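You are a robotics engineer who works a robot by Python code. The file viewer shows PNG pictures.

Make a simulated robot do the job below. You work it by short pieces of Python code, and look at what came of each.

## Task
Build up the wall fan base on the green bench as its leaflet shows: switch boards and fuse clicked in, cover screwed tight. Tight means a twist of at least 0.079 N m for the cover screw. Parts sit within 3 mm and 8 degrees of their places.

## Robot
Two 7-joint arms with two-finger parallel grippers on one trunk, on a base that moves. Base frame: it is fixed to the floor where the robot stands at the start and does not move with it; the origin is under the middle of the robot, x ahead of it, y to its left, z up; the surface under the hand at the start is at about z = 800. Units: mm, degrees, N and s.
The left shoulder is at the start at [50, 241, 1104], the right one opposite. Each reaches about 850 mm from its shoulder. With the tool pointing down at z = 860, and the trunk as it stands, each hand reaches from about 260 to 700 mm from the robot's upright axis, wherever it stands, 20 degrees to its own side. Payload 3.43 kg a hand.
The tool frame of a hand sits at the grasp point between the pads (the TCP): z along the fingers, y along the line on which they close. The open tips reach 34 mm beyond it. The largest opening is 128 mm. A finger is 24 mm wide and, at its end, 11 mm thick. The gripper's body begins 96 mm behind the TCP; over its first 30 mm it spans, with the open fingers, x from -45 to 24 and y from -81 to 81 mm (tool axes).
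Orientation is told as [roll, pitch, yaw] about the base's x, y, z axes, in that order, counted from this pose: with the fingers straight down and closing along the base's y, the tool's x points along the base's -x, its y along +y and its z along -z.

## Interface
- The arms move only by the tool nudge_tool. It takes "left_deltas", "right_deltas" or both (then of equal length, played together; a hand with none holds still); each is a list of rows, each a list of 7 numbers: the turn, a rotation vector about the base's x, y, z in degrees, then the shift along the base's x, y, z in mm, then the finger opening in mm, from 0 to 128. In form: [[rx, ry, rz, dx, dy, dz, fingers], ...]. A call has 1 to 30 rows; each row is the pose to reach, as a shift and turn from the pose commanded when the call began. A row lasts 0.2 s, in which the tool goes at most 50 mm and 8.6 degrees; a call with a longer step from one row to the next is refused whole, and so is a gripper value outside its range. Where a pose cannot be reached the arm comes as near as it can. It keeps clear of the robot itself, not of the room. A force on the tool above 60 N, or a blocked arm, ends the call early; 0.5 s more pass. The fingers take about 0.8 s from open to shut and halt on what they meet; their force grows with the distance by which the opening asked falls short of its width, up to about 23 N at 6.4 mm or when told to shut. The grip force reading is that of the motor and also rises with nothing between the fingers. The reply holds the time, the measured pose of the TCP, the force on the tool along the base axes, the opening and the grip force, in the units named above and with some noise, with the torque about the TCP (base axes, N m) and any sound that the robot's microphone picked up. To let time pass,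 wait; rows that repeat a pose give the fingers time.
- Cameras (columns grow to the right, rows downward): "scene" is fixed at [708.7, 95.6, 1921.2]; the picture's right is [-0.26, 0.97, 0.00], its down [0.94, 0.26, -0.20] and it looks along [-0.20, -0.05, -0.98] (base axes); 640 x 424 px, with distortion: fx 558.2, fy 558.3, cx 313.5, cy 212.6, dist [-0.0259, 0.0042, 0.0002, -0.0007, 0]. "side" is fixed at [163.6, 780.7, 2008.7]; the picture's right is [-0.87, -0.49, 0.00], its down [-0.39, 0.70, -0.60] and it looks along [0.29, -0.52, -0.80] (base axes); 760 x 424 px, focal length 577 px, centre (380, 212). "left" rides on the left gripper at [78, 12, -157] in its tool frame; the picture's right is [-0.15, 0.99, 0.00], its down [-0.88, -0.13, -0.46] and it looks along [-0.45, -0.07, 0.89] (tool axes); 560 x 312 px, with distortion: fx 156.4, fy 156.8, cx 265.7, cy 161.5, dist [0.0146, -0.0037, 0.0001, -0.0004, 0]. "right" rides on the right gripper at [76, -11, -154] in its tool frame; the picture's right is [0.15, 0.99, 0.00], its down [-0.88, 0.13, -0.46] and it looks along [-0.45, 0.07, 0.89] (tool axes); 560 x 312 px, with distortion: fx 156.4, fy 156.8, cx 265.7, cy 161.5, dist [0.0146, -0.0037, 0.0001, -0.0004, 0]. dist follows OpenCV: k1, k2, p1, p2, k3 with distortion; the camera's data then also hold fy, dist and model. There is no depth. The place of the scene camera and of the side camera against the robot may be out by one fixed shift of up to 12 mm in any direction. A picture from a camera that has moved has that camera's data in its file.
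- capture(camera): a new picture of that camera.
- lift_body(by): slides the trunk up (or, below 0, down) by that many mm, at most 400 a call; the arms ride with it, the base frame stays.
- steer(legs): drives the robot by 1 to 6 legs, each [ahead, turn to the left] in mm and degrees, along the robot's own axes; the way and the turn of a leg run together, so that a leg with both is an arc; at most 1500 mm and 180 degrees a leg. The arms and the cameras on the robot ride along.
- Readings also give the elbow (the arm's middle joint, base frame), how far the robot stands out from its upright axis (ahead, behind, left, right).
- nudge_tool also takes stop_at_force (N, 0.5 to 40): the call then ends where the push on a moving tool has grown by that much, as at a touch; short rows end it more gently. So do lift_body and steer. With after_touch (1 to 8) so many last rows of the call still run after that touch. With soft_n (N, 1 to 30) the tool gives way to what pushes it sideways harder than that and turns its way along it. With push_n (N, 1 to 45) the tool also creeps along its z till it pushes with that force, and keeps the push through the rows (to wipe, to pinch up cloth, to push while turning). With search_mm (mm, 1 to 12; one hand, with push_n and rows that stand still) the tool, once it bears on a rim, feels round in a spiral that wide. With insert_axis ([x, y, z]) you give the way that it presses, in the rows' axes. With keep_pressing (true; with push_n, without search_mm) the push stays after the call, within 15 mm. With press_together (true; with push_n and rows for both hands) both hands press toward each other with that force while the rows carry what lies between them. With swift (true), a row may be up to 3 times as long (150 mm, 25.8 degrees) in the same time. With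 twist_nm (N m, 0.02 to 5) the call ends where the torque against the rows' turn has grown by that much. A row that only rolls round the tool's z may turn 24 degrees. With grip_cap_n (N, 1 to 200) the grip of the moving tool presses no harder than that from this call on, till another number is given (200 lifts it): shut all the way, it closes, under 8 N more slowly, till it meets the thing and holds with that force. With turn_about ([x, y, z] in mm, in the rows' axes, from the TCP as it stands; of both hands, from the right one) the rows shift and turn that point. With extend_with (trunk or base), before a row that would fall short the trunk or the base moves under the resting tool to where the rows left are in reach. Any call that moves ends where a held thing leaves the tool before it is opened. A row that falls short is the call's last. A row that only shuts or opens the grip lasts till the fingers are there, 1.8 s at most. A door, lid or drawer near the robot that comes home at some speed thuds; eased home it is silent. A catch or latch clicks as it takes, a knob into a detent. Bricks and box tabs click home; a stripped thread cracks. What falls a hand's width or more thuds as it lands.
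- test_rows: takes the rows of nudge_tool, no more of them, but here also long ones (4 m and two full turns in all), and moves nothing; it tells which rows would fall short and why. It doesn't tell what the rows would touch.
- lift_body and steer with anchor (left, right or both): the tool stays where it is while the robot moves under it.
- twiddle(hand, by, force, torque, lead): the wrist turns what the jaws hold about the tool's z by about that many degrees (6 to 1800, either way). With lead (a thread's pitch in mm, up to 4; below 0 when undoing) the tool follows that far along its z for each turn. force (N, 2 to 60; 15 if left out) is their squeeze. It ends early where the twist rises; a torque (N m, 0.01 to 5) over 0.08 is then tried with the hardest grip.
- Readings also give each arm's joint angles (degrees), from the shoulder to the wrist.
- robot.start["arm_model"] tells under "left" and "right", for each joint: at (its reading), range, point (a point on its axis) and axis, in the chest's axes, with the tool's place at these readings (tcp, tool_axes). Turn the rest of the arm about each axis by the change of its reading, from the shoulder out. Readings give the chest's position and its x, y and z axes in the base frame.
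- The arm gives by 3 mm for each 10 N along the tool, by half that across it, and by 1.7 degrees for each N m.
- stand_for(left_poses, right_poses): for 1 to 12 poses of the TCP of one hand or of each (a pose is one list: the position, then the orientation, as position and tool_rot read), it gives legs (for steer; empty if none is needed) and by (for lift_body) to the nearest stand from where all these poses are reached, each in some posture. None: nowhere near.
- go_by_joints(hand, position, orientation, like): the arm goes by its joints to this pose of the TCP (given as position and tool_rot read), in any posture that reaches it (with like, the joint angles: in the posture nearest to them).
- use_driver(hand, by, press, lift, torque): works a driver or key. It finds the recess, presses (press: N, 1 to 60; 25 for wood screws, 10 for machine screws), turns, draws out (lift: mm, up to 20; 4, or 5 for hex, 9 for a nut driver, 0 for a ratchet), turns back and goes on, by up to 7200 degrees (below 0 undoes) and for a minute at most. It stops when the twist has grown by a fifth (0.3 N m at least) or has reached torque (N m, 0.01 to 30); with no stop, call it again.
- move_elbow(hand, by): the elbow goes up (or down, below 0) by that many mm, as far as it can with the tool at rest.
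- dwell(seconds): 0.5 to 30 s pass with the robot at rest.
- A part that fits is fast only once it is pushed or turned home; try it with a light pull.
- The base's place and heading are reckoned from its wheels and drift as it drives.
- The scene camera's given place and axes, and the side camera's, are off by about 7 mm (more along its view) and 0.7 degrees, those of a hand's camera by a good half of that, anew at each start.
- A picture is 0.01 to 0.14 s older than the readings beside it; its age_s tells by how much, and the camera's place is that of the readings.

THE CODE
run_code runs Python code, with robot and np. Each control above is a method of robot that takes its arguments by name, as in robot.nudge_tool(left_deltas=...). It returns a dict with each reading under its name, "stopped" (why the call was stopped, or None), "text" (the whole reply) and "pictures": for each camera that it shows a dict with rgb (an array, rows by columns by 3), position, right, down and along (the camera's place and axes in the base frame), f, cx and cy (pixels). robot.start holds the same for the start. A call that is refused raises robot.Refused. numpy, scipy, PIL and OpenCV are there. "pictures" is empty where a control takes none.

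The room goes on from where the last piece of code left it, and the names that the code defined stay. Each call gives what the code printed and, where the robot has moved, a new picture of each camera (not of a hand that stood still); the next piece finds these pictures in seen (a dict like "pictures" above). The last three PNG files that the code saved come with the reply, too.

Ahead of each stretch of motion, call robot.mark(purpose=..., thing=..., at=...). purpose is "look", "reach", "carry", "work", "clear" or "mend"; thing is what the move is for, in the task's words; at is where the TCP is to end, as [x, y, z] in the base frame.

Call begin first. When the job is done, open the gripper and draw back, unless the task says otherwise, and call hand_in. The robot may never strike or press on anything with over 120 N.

Request:
begin()

```text
The code runs in /workdir/runs/start0.
t: 0.0
left_position: [361.5, 91.9, 1131.4]
left_tool_rot: [0.0, 0.1, 0.1]
left_force: [-0.8, 0.7, 0.2]
left_wrist_torque: [0.01, -0.02, -0.01]
left_opening: 128.1
left_grasp_force: 0.0
left_joint angles: [122.3, 26.9, -79.9, 97.1, 123.4, -108.9, 78.6]
left_elbow: [291.4, 361.2, 1259.0]
right_position: [335.8, -162.8, 1075.9]
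right_tool_rot: [0.1, 0.0, -0.1]
right_force: [0.7, 0.0, 0.2]
right_wrist_torque: [-0.01, 0.0, 0.01]
right_opening: 128.0
right_grasp_force: 0.1
right_joint angles: [105.0, 39.9, -64.9, 114.8, -62.6, 115.2, -96.3]
right_elbow: [289.8, -428.5, 1180.2]
trunk travel left (down, up): [-275.0, 126.0]
robot x, y, heading: [4.4, -0.6, 0.0]
stands out: [406.0, 280.0, 426.0, 495.0]
chest position: [-0.0, 0.7, 1104.0]
chest axes: [[1.0, 0.0, 0.0], [0.0, 1.0, 0.0], [0.0, 0.0, 1.0]]
at 0 s; pictures: scene, right, left, side
```

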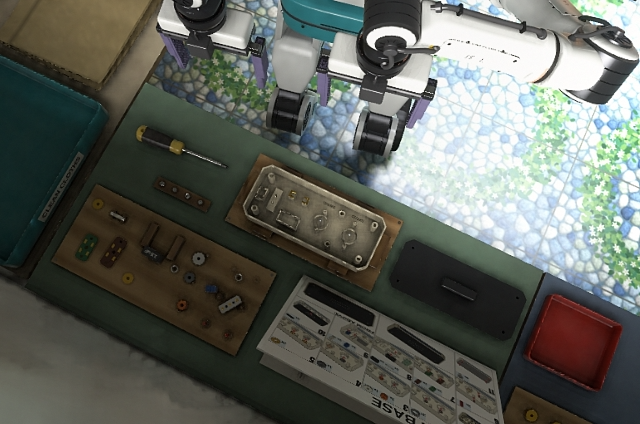

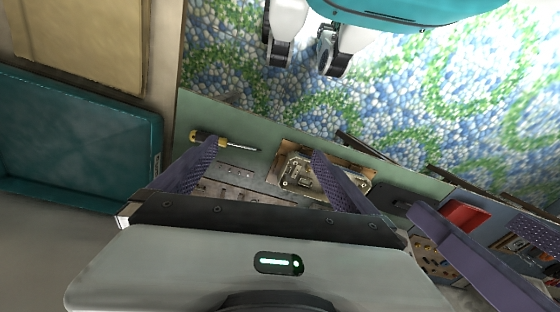

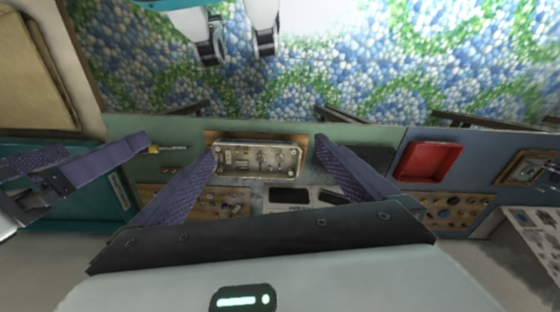

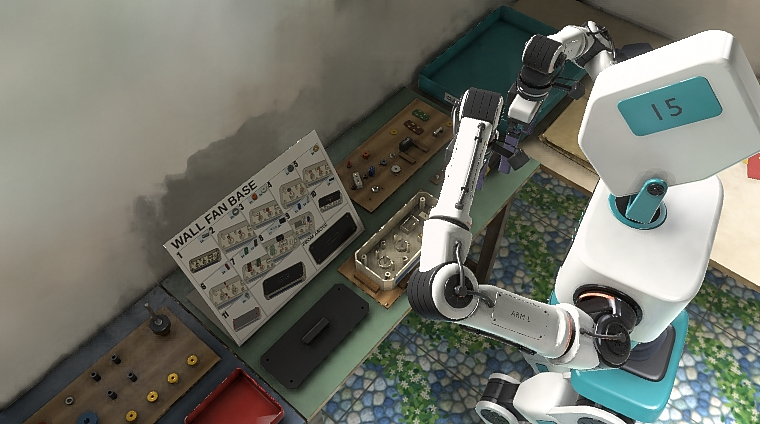

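```python
import numpy as np, cv2
from PIL import Image
print(robot.start.keys())
P=robot.start['pictures']
for k,v in P.items():
    print(k,{a:(b if a!='rgb' else b.shape) for a,b in v.items()})
def crop(pic,box,s,name,rot=0):
    im=Image.fromarray(pic['rgb'] if isinstance(pic,dict) else pic).crop(box)
    im=im.resize((int(im.width*s),int(im.height*s)),Image.LANCZOS)
    if rot: im=im.rotate(rot,expand=True,resample=Image.BICUBIC)
    im.save(name)
crop(P['side'],(150,115,380,360),5,'a.png')
crop(P['scene'],(240,260,520,424),5,'b.png',180)
crop(P['scene'],(40,110,420,370),4,'c.png')
print(robot.start['arm_model'])
```

```text
dict_keys(['stopped', 'text', 't', 'left_position', 'left_tool_rot', 'left_force', 'left_wrist_torque', 'left_opening', 'left_grasp_force', 'left_joint angles', 'left_elbow', 'right_position', 'right_tool_rot', 'right_force', 'right_wrist_torque', 'right_opening', 'right_grasp_force', 'right_joint angles', 'right_elbow', 'trunk travel left (down, up)', 'robot x, y, heading', 'stands out', 'chest position', 'chest axes', 'pictures', 'arm_model'])
scene {'position': array([ 708.7,   95.6, 1921.2]), 'right': array([-0.2619,  0.9651,  0.    ]), 'down': array([ 0.9447,  0.2564, -0.2046]), 'along': array([-0.1974, -0.0536, -0.9788]), 'f': 558.2, 'cx': 313.5, 'cy': 212.6, 'fy': 558.3, 'dist': array([-0.0259,  0.0042,  0.0002, -0.0007,  0.    ]), 'model': 'radial', 'age_s': 0.094, 'rgb': (424, 640, 3)}
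right {'position': array([ 258. , -173.1, 1231.1]), 'right': array([-1.474e-01,  9.891e-01, -3.000e-04]), 'down': array([0.8809, 0.1313, 0.4548]), 'along': array([ 0.4498,  0.0667, -0.8906]), 'f': 156.4, 'cx': 265.7, 'cy': 161.5, 'fy': 156.8, 'dist': array([ 0.0146, -0.0037,  0.0001, -0.0004,  0.    ]), 'model': 'radial', 'age_s': 0.022, 'rgb': (312, 560, 3)}
left {'position': array([ 283.6,  104.5, 1288.3]), 'right': array([0.146 , 0.9893, 0.0024]), 'down': array([ 0.8807, -0.131 ,  0.4553]), 'along': array([ 0.4508, -0.0644, -0.8903]), 'f': 156.4, 'cx': 265.7, 'cy': 161.5, 'fy': 156.8, 'dist': array([ 0.0146, -0.0037,  0.0001, -0.0004,  0.    ]), 'model': 'radial', 'age_s': 0.023, 'rgb': (312, 560, 3)}
side {'position': array([ 163.6,  780.7, 2008.7]), 'right': array([-0.8733, -0.4872,  0.    ]), 'down': array([-0.3911,  0.701 , -0.5964]), 'along': array([ 0.2906, -0.5208, -0.8027]), 'f': 577.4, 'cx': 380.0, 'cy': 212.0, 'age_s': 0.106, 'rgb': (424, 760, 3)}
{'left': {'at': [122.34, 26.94, -79.92, 97.14, 123.44, -108.91, 78.58], 'range': [[-66.0, 170.0], [-23.0, 147.0], [-147.0, 147.0], [2.0, 144.0], [-164.0, 164.0], [-115.0, 115.0], [-172.0, 172.0]], 'point': [[50.0, 176.7, 0.0], [50.0, 241.1, 0.0], [120.0, 283.3, 44.4], [289.1, 364.0, 155.6], [322.8, 281.8, 197.1], [361.0, 92.7, 263.3], [361.0, 92.7, 208.3]], 'axis': [[0.0, -1.0, 0.0], [-0.535, 0.0, 0.8449], [-0.7532, -0.4531, -0.4769], [0.5937, -0.156, -0.7894], [-0.1874, 0.9272, -0.3242], [-0.9802, -0.1981, 0.0001], [0.0001, 0.0001, 1.0]], 'slides': [False, False, False, False, False, False, False], 'tcp': [361.0, 92.6, 27.3], 'tool_axes': [[-1.0, 0.0, 0.0001], [0.0, 1.0, -0.0001], [-0.0001, -0.0001, -1.0]]}, 'right': {'at': [105.04, 39.92, -64.87, 114.81, -62.64, 115.16, -96.25], 'range': [[-66.0, 170.0], [-23.0,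 147.0], [-147.0, 147.0], [2.0, 144.0], [-164.0, 164.0], [-115.0, 115.0], [-172.0, 172.0]], 'point': [[50.0, -176.8, 0.0], [50.0, -241.2, 0.0], [118.9, -300.8, 18.5], [288.6, -426.2, 72.9], [315.3, -345.7, 122.1], [335.4, -162.2, 208.9], [335.4, -162.1, 153.9]], 'axis': [[0.0, -1.0, 0.0], [0.2595, 0.0, -0.9657], [0.7407, -0.6417, 0.199], [-0.4982, -0.3257, 0.8036], [0.0985, 0.8995, 0.4257], [-0.9941, 0.1089, -0.0001], [0.0002, 0.0005, -1.0]], 'slides': [False, False, False, False, False, False, False], 'tcp': [335.4, -162.0, -27.1], 'tool_axes': [[-1.0, -0.0001, -0.0002], [-0.0001, 1.0, 0.0005], [0.0002, 0.0005, -1.0]]}}
at 0 s; pictures: a.png, b.png, c.png
```

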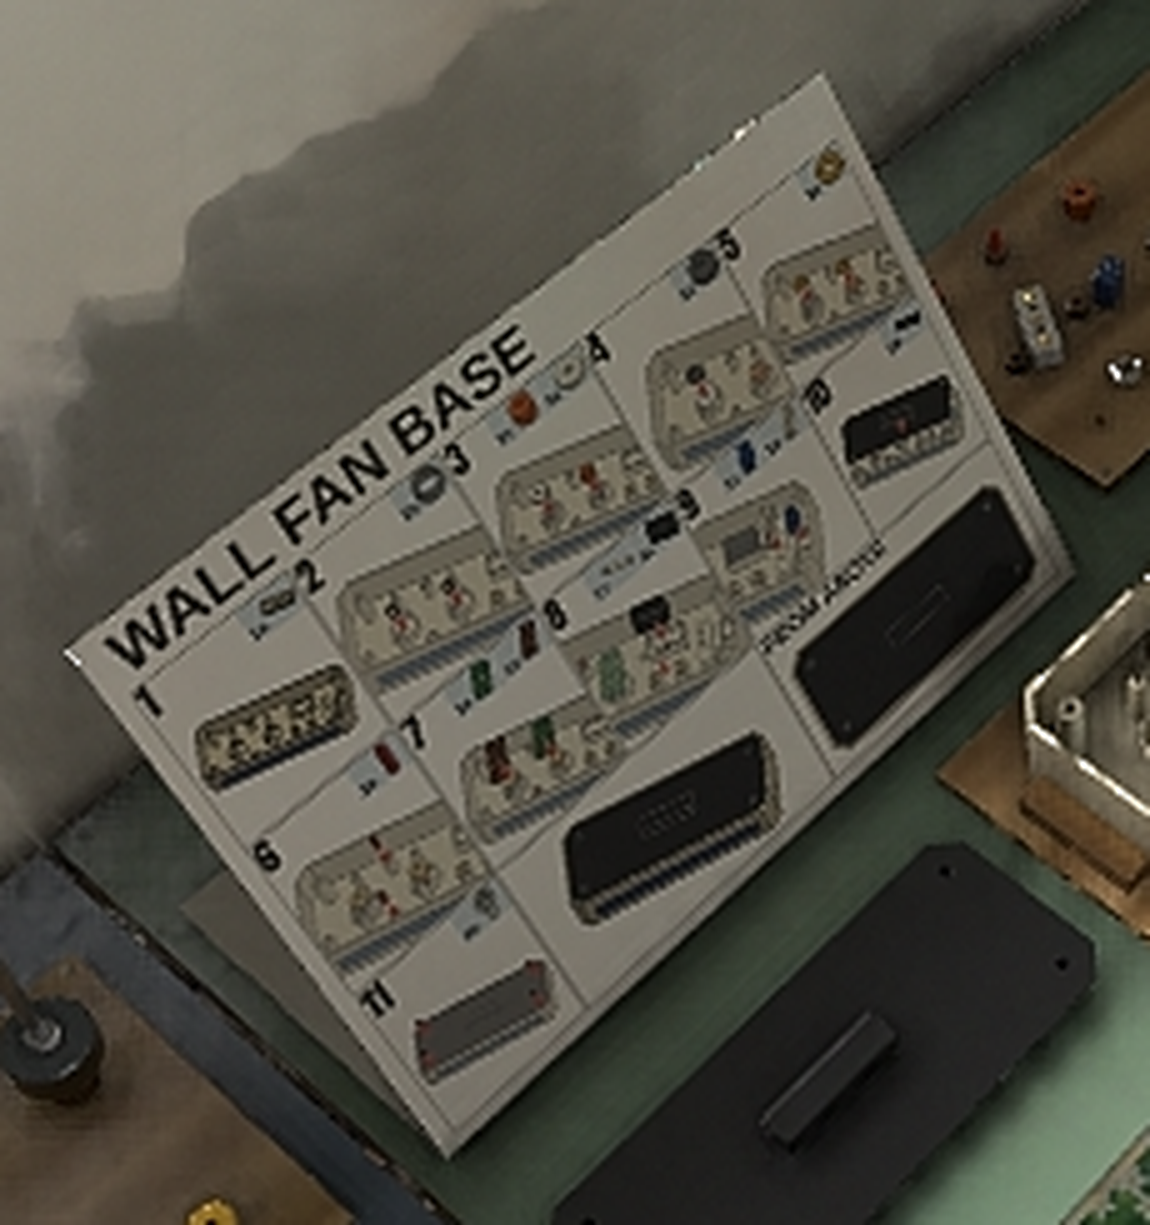

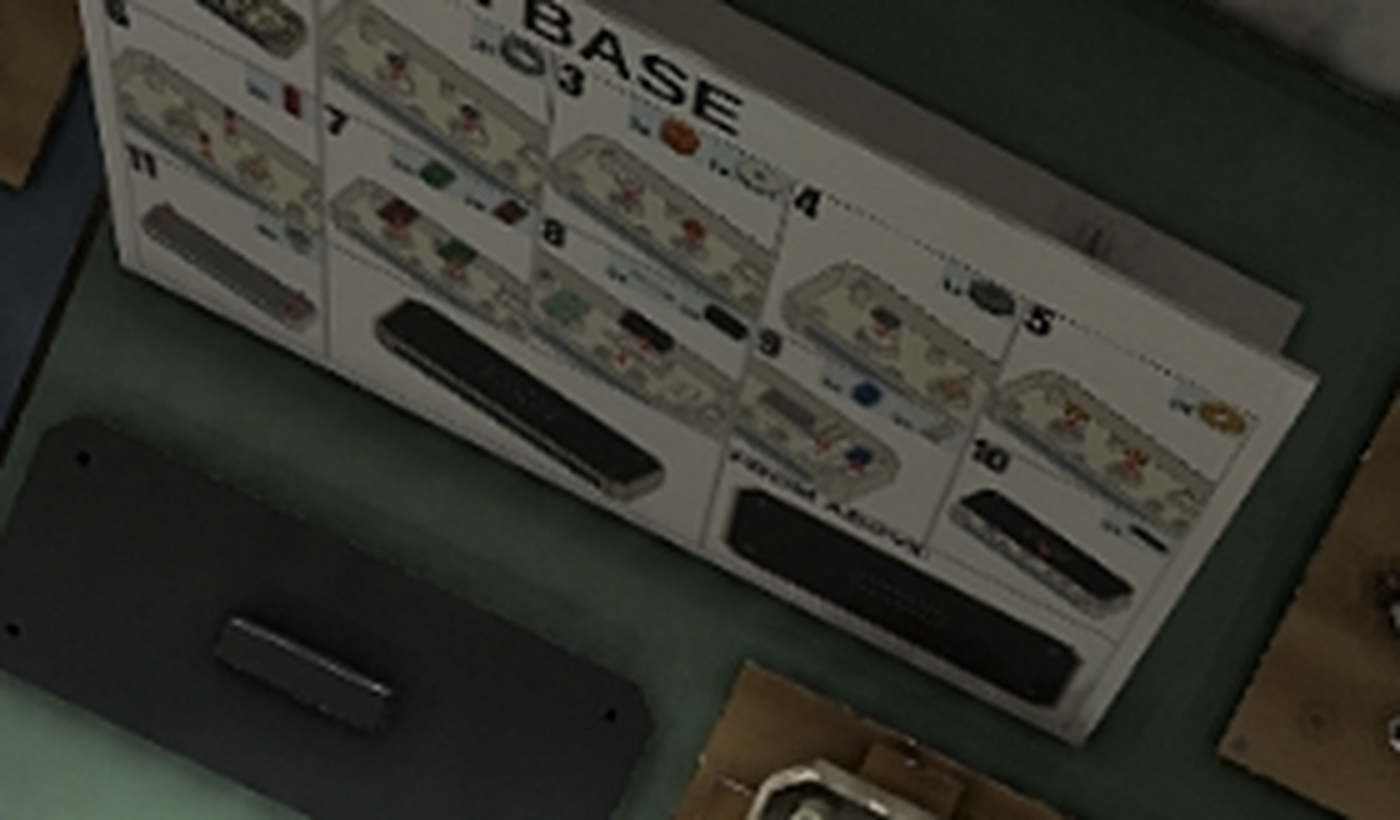

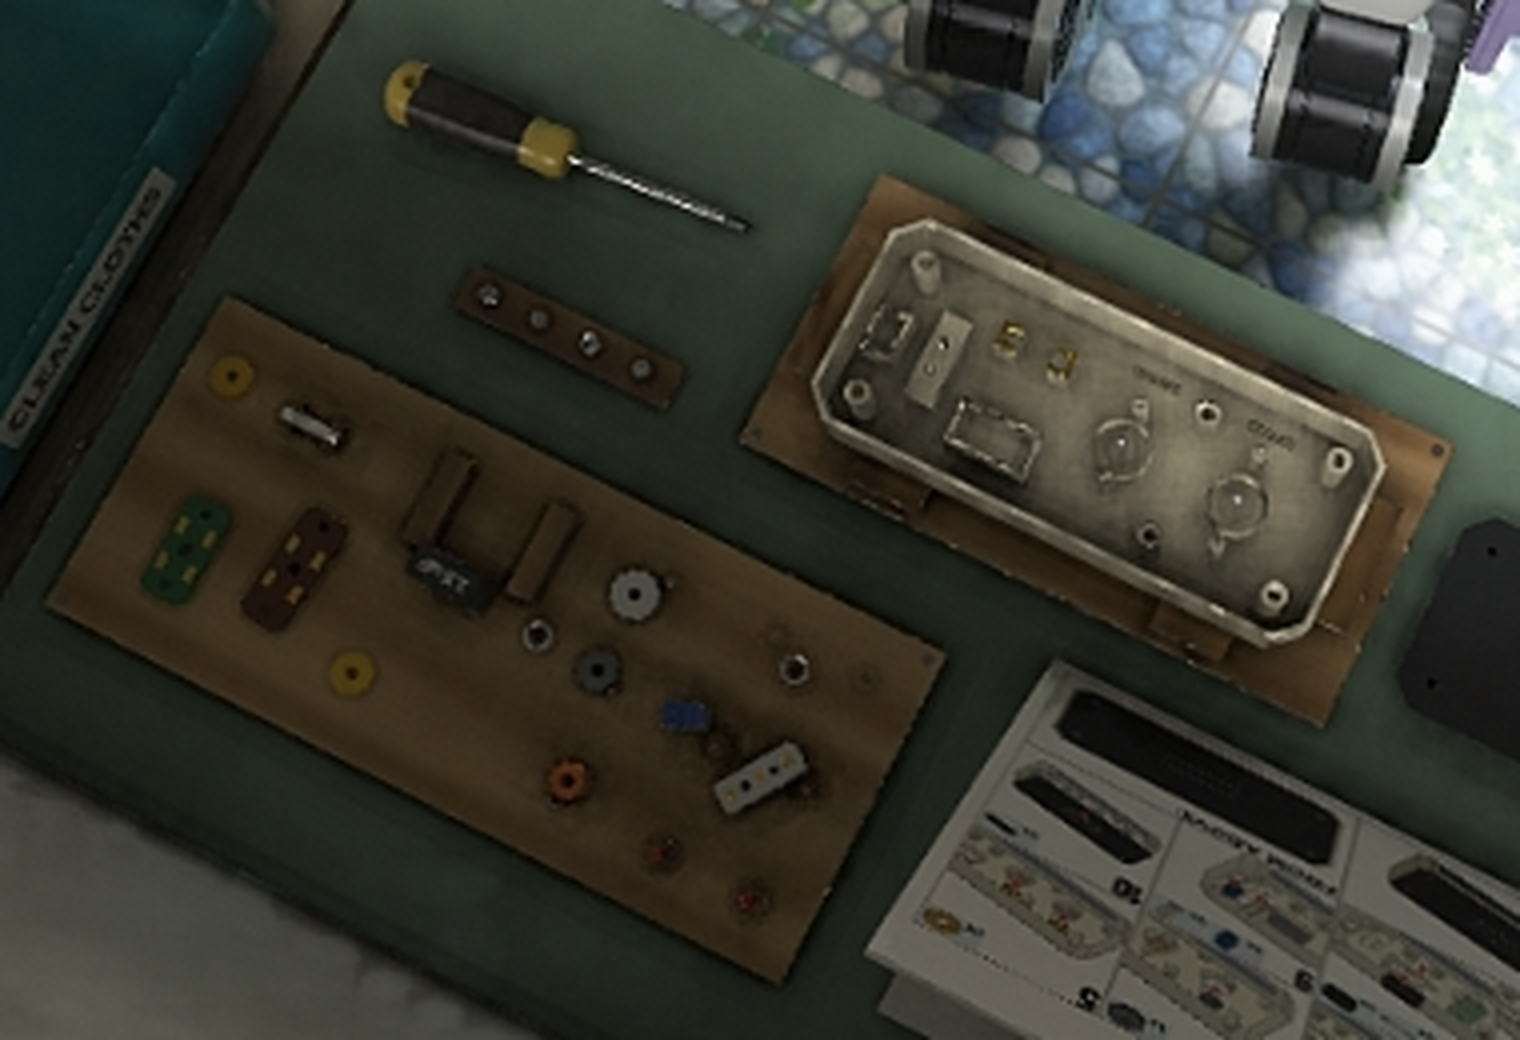

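```python
def cap(cam,n=1):
    ims=[];pic=None
    for i in range(n):
        r=robot.capture(camera=cam)
        pic=r['pictures'][cam]; ims.append(pic['rgb'].astype(np.float32))
    pic=dict(pic); pic['rgbf']=np.mean(ims,0); pic['rgb']=np.clip(pic['rgbf']+.5,0,255).astype(np.uint8)
    return pic
def Kd(pic):
    K=np.array([[pic['f'],0,pic['cx']],[0,pic.get('fy',pic['f']),pic['cy']],[0,0,1.]])
    d=np.array(pic.get('dist',np.zeros(5)),float)
    return K,d
def RC(pic):
    R=np.array([pic['right'],pic['down'],pic['along']],float)
    u,s,vt=np.linalg.svd(R)
    return u@vt
def proj(pic,X):
    X=np.asarray(X,float); sh=X.shape[:-1]
    K,d=Kd(pic); c=(X.reshape(-1,3)-pic['position'])@RC(pic).T
    x=c[:,0]/c[:,2];y=c[:,1]/c[:,2];r2=x*x+y*y
    k=1+d[0]*r2+d[1]*r2*r2+d[4]*r2**3
    xd=x*k+2*d[2]*x*y+d[3]*(r2+2*x*x); yd=y*k+d[2]*(r2+2*y*y)+2*d[3]*x*y
    return np.stack([K[0,0]*xd+K[0,2],K[1,1]*yd+K[1,2]],-1).reshape(sh+(2,))
def ray(pic,uv):
    K,d=Kd(pic); uv=np.asarray(uv,float)
    n=cv2.undistortPointsIter(uv.reshape(-1,1,2),K,d,None,None,(3,50,1e-9)).reshape(-1,2)
    v=np.c_[n,np.ones(len(n))]@RC(pic); v/=np.linalg.norm(v,axis=1)[:,None]
    return v.reshape(uv.shape[:-1]+(3,))
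def onz(pic,uv,z):
    v=ray(pic,uv); t=(z-pic['position'][2])/v[...,2]
    return pic['position']+v*t[...,None]
def tri(obs):
    A=np.zeros((3,3));b=np.zeros(3)
    for pic,uv in obs:
        v=ray(pic,uv);M=np.eye(3)-np.outer(v,v);A+=M;b+=M@pic['position']
    X=np.linalg.solve(A,b)
    return X,[np.round(proj(p,X)-uv,1) for p,uv in obs]
import time
t0=time.time()
S0=cap('scene',12); D0=cap('side',12); print(time.time()-t0)
print(np.abs(S0['rgbf']-P['scene']['rgb']).mean(), robot.capture(camera='scene')['text'])
src=np.float32([[150+66/5,115+650/5],[150+822/5,115+72/5],[150+1076/5,115+572/5],[150+448/5,115+1160/5]])-0.5
W,H=1600,1100
M=cv2.getPerspectiveTransform(src,np.float32([[0,0],[W,0],[W,H],[0,H]]))
o=cv2.warpPerspective(D0['rgbf'],M,(W,H),flags=cv2.INTER_LANCZOS4)
Image.fromarray(np.clip(o*1.7,0,255).astype(np.uint8)).save('a.png')
```

```text
10.906360864639282
0.6295245 taken
at 0 s; pictures: a.png
```

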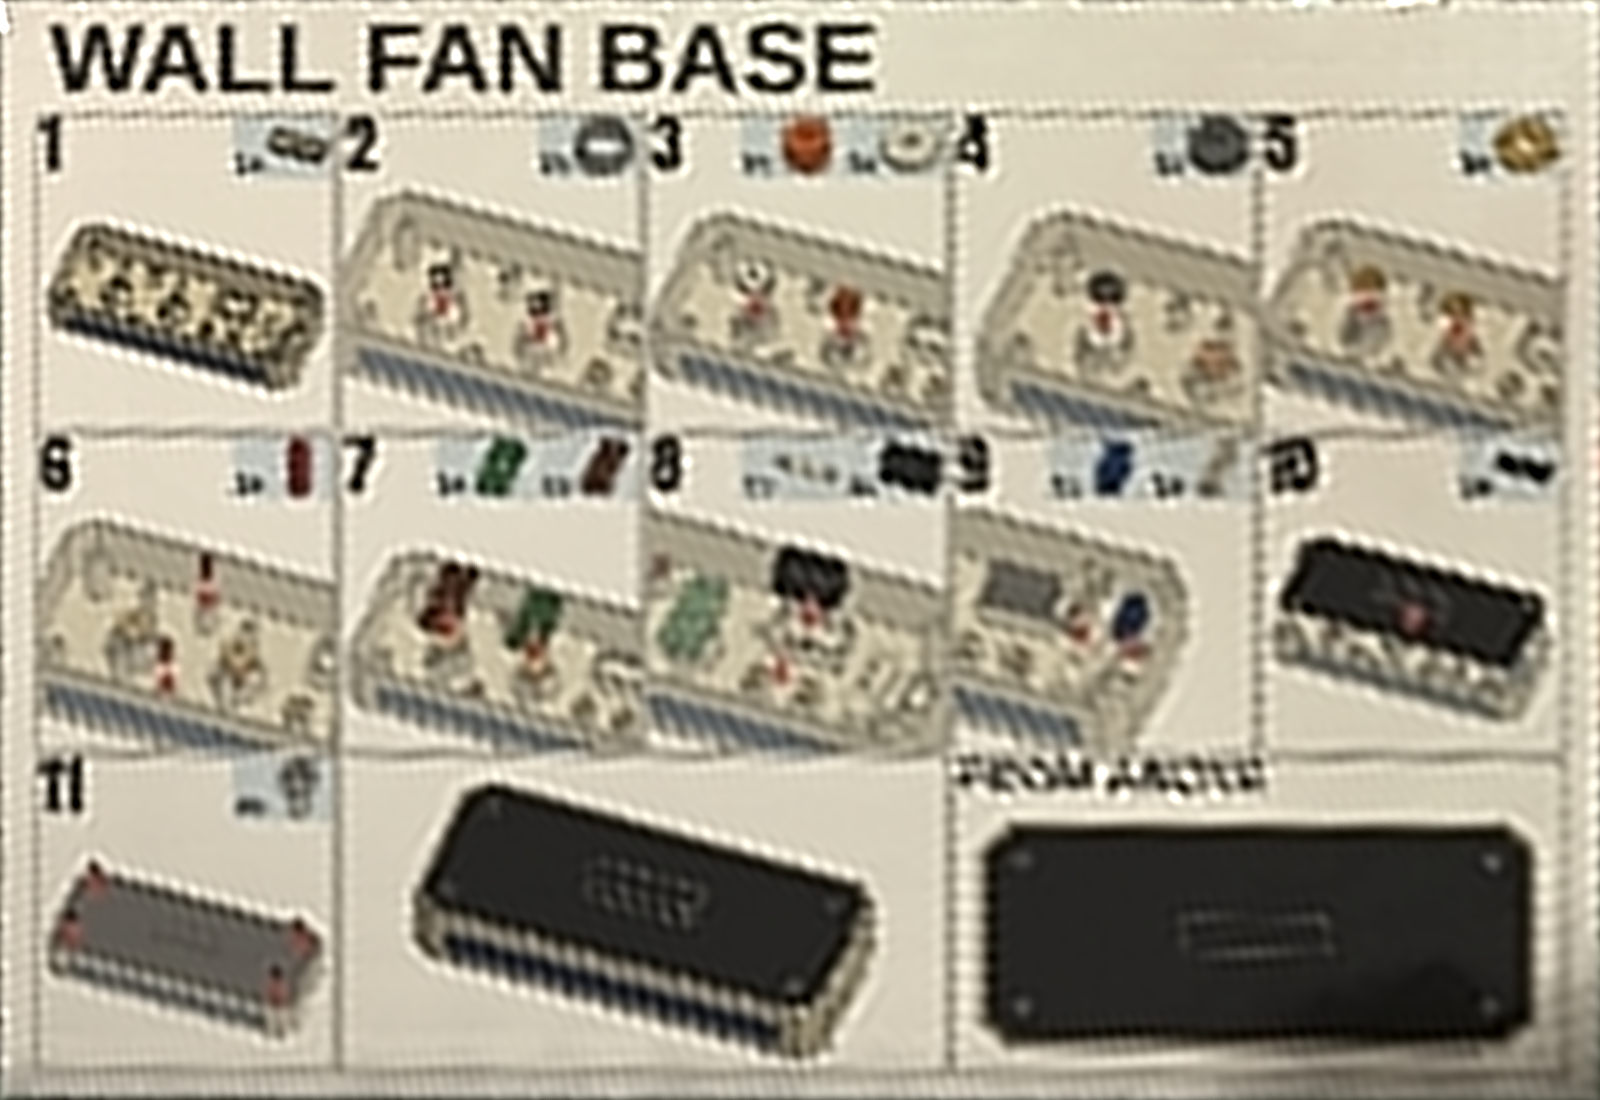

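```python
def ortho(pic,c,ang,size,z,s,gain=1.5,gamma=0.8,grid=None):
    # picture up = robot ahead (rotated by ang), picture right = robot right
    a=np.radians(ang); f=np.array([np.cos(a),np.sin(a),0]); r=np.array([np.sin(a),-np.cos(a),0])
    W,H=int(size[0]*s),int(size[1]*s)
    u,v=np.meshgrid((np.arange(W)-W/2)/s,(np.arange(H)-H/2)/s)
    X=np.array([c[0],c[1],z])+u[...,None]*r-v[...,None]*f
    uv=proj(pic,X).astype(np.float32)
    im=cv2.remap(pic.get('rgbf',pic['rgb'].astype(np.float32)),uv[...,0],uv[...,1],cv2.INTER_CUBIC)
    im=(np.clip(im*gain/255,0,1)**gamma*255).astype(np.uint8)
    return im
for uv in [(40+228/4,110+295/4),(40+946/4,110+655/4),(40+782/4,110+985/4),(40+47/4,110+602/4),(40+886/4,110+175/4),(40+1454/4,110+445/4),(40+1324/4,110+726/4),(40+740/4,110+440/4)]:
    print(onz(S0,np.array(uv)-.5,805).round(1))
Image.fromarray(ortho(S0,(560,-60),0,(900,500),805,1.8)).save('a.png')
Image.fromarray(ortho(D0,(560,-60),0,(900,500),805,1.8)).save('b.png')
crop(D0,(330,85,470,225),9,'c.png')
```

```text
[ 541.3 -415.7  805. ]
[622.6  -5.4 805. ]
[797.6 -38.2 805. ]
[ 716.3 -450.3  805. ]
[ 390.  -104.6  805. ]
[452.1 215.  805. ]
[607.4 185.4 805. ]
[ 544.9 -136.8  805. ]
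at 0 s; pictures: a.png, b.png, c.png
```

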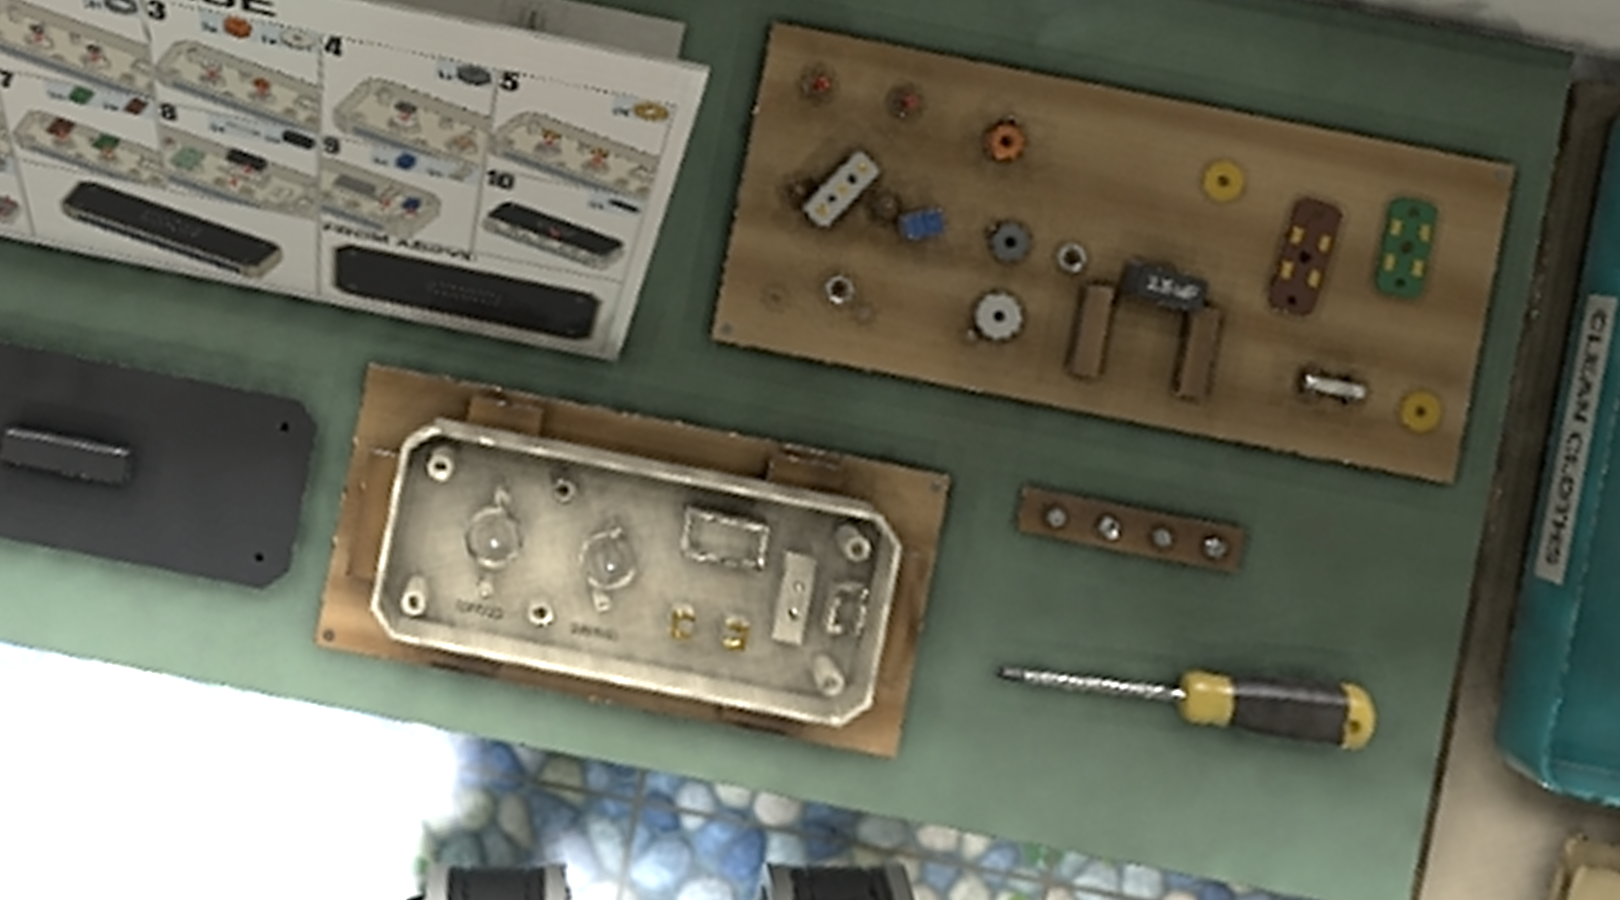

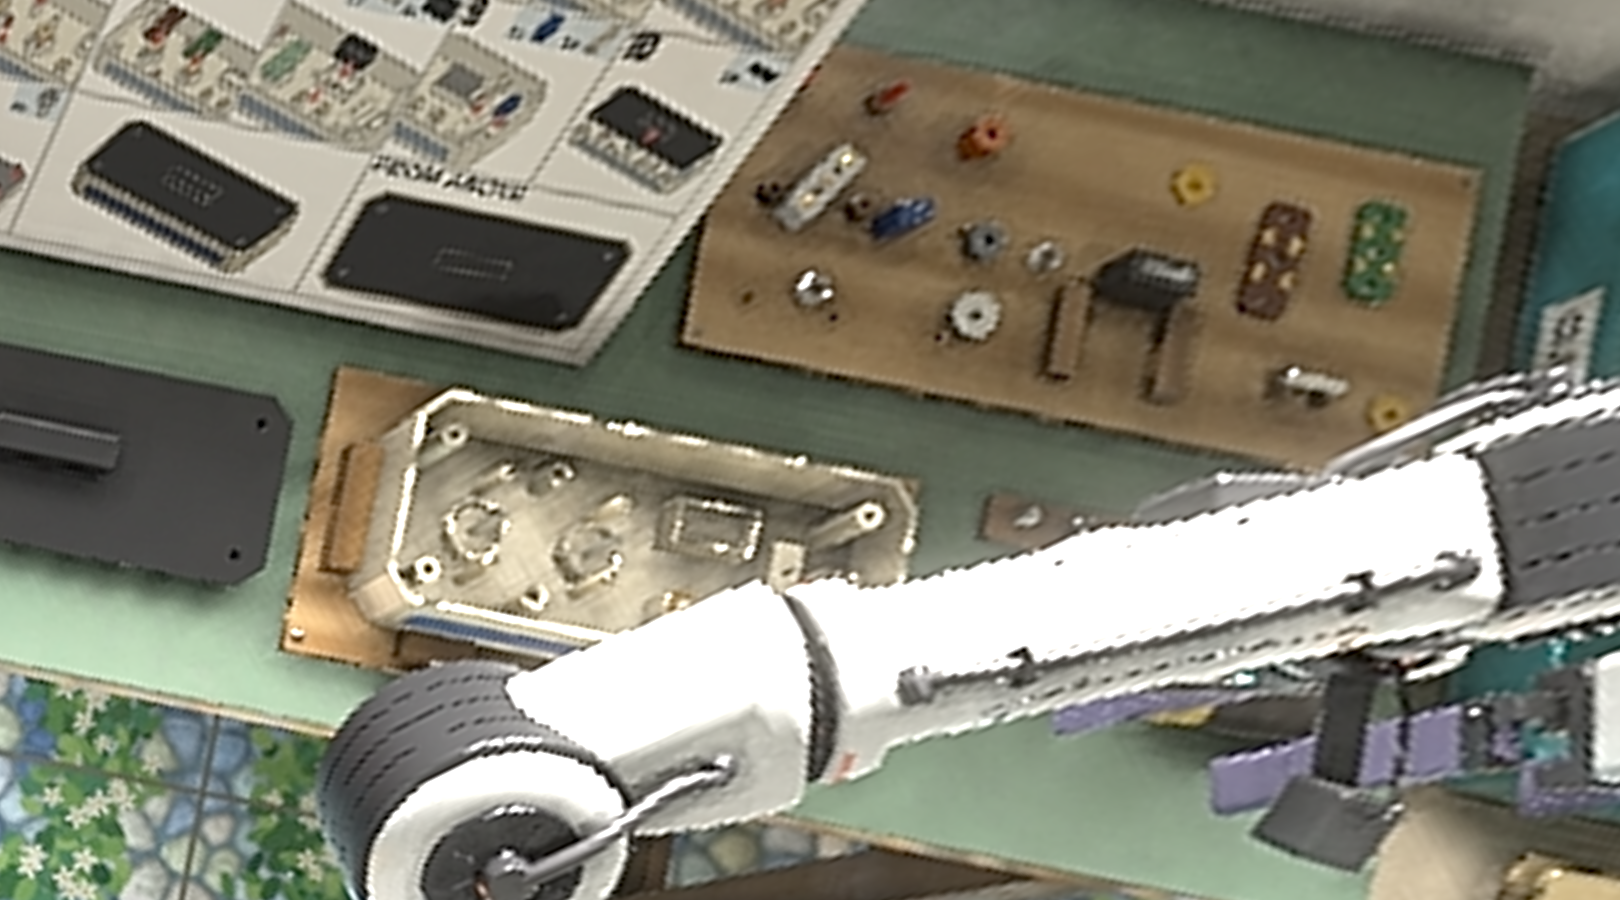

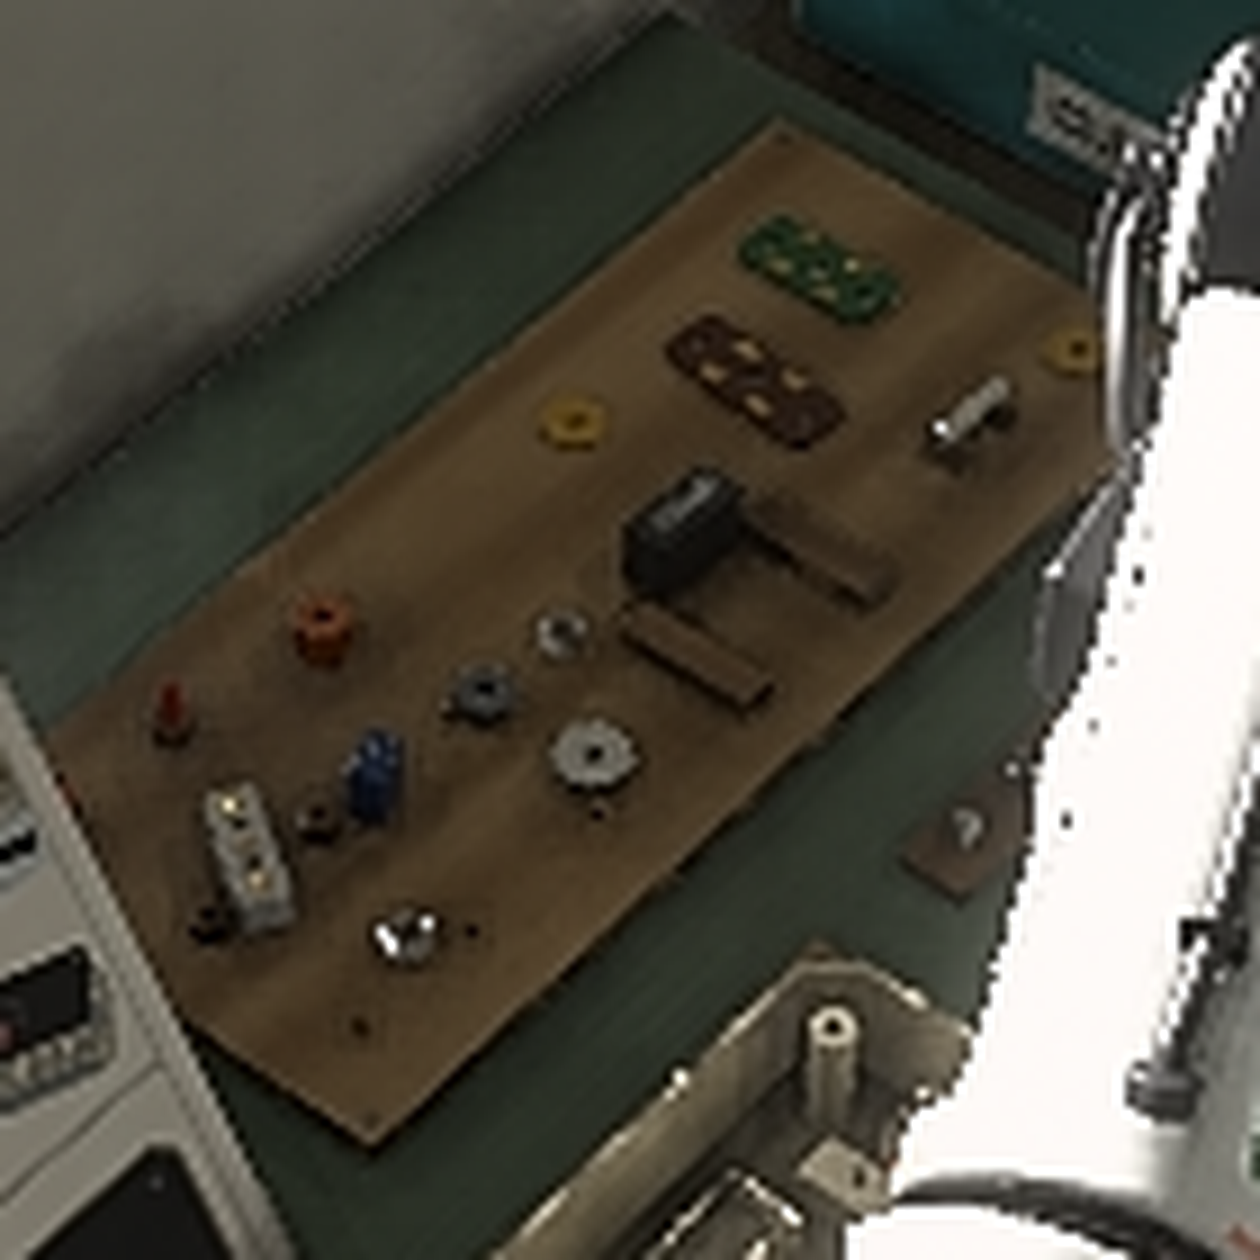

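```python
R0=cap('right',4);L0=cap('left',4)
crop(D0,(440,150,760,424),4,'a.png')
im=Image.new('RGB',(1400,1300))
im.paste(Image.fromarray(R0['rgb']).crop((160,0,560,220)).resize((1200,660),Image.LANCZOS),(0,0))
im.paste(Image.fromarray(L0['rgb']).crop((60,0,520,210)).resize((1380,630),Image.LANCZOS),(0,665))
im.save('b.png')
crop(S0,(140,0,460,200),4,'c.png')
rp=[[[772,-65,845],[0,0,-11]],[[683,-392,840],[0,0,-11]],[[551,146,880],[0,0,-11]],[[433,-70,880],[0,0,-11]],[[742,-169,900],[0,0,-11]],[[551,146,1020],[0,0,-11]]]
print(robot.stand_for(right_poses=[a+b for a,b in rp]))
```

```text
{'stopped': None, 'text': 'legs: [[150.0, 0.0], [0.0, 15.0]]\nby: 0.0', 'legs': [[150.0, 0.0], [0.0, 15.0]], 'by': 0.0, 'pictures': {}}
at 0 s; pictures: scene, side, a.png, b.png, c.png
```

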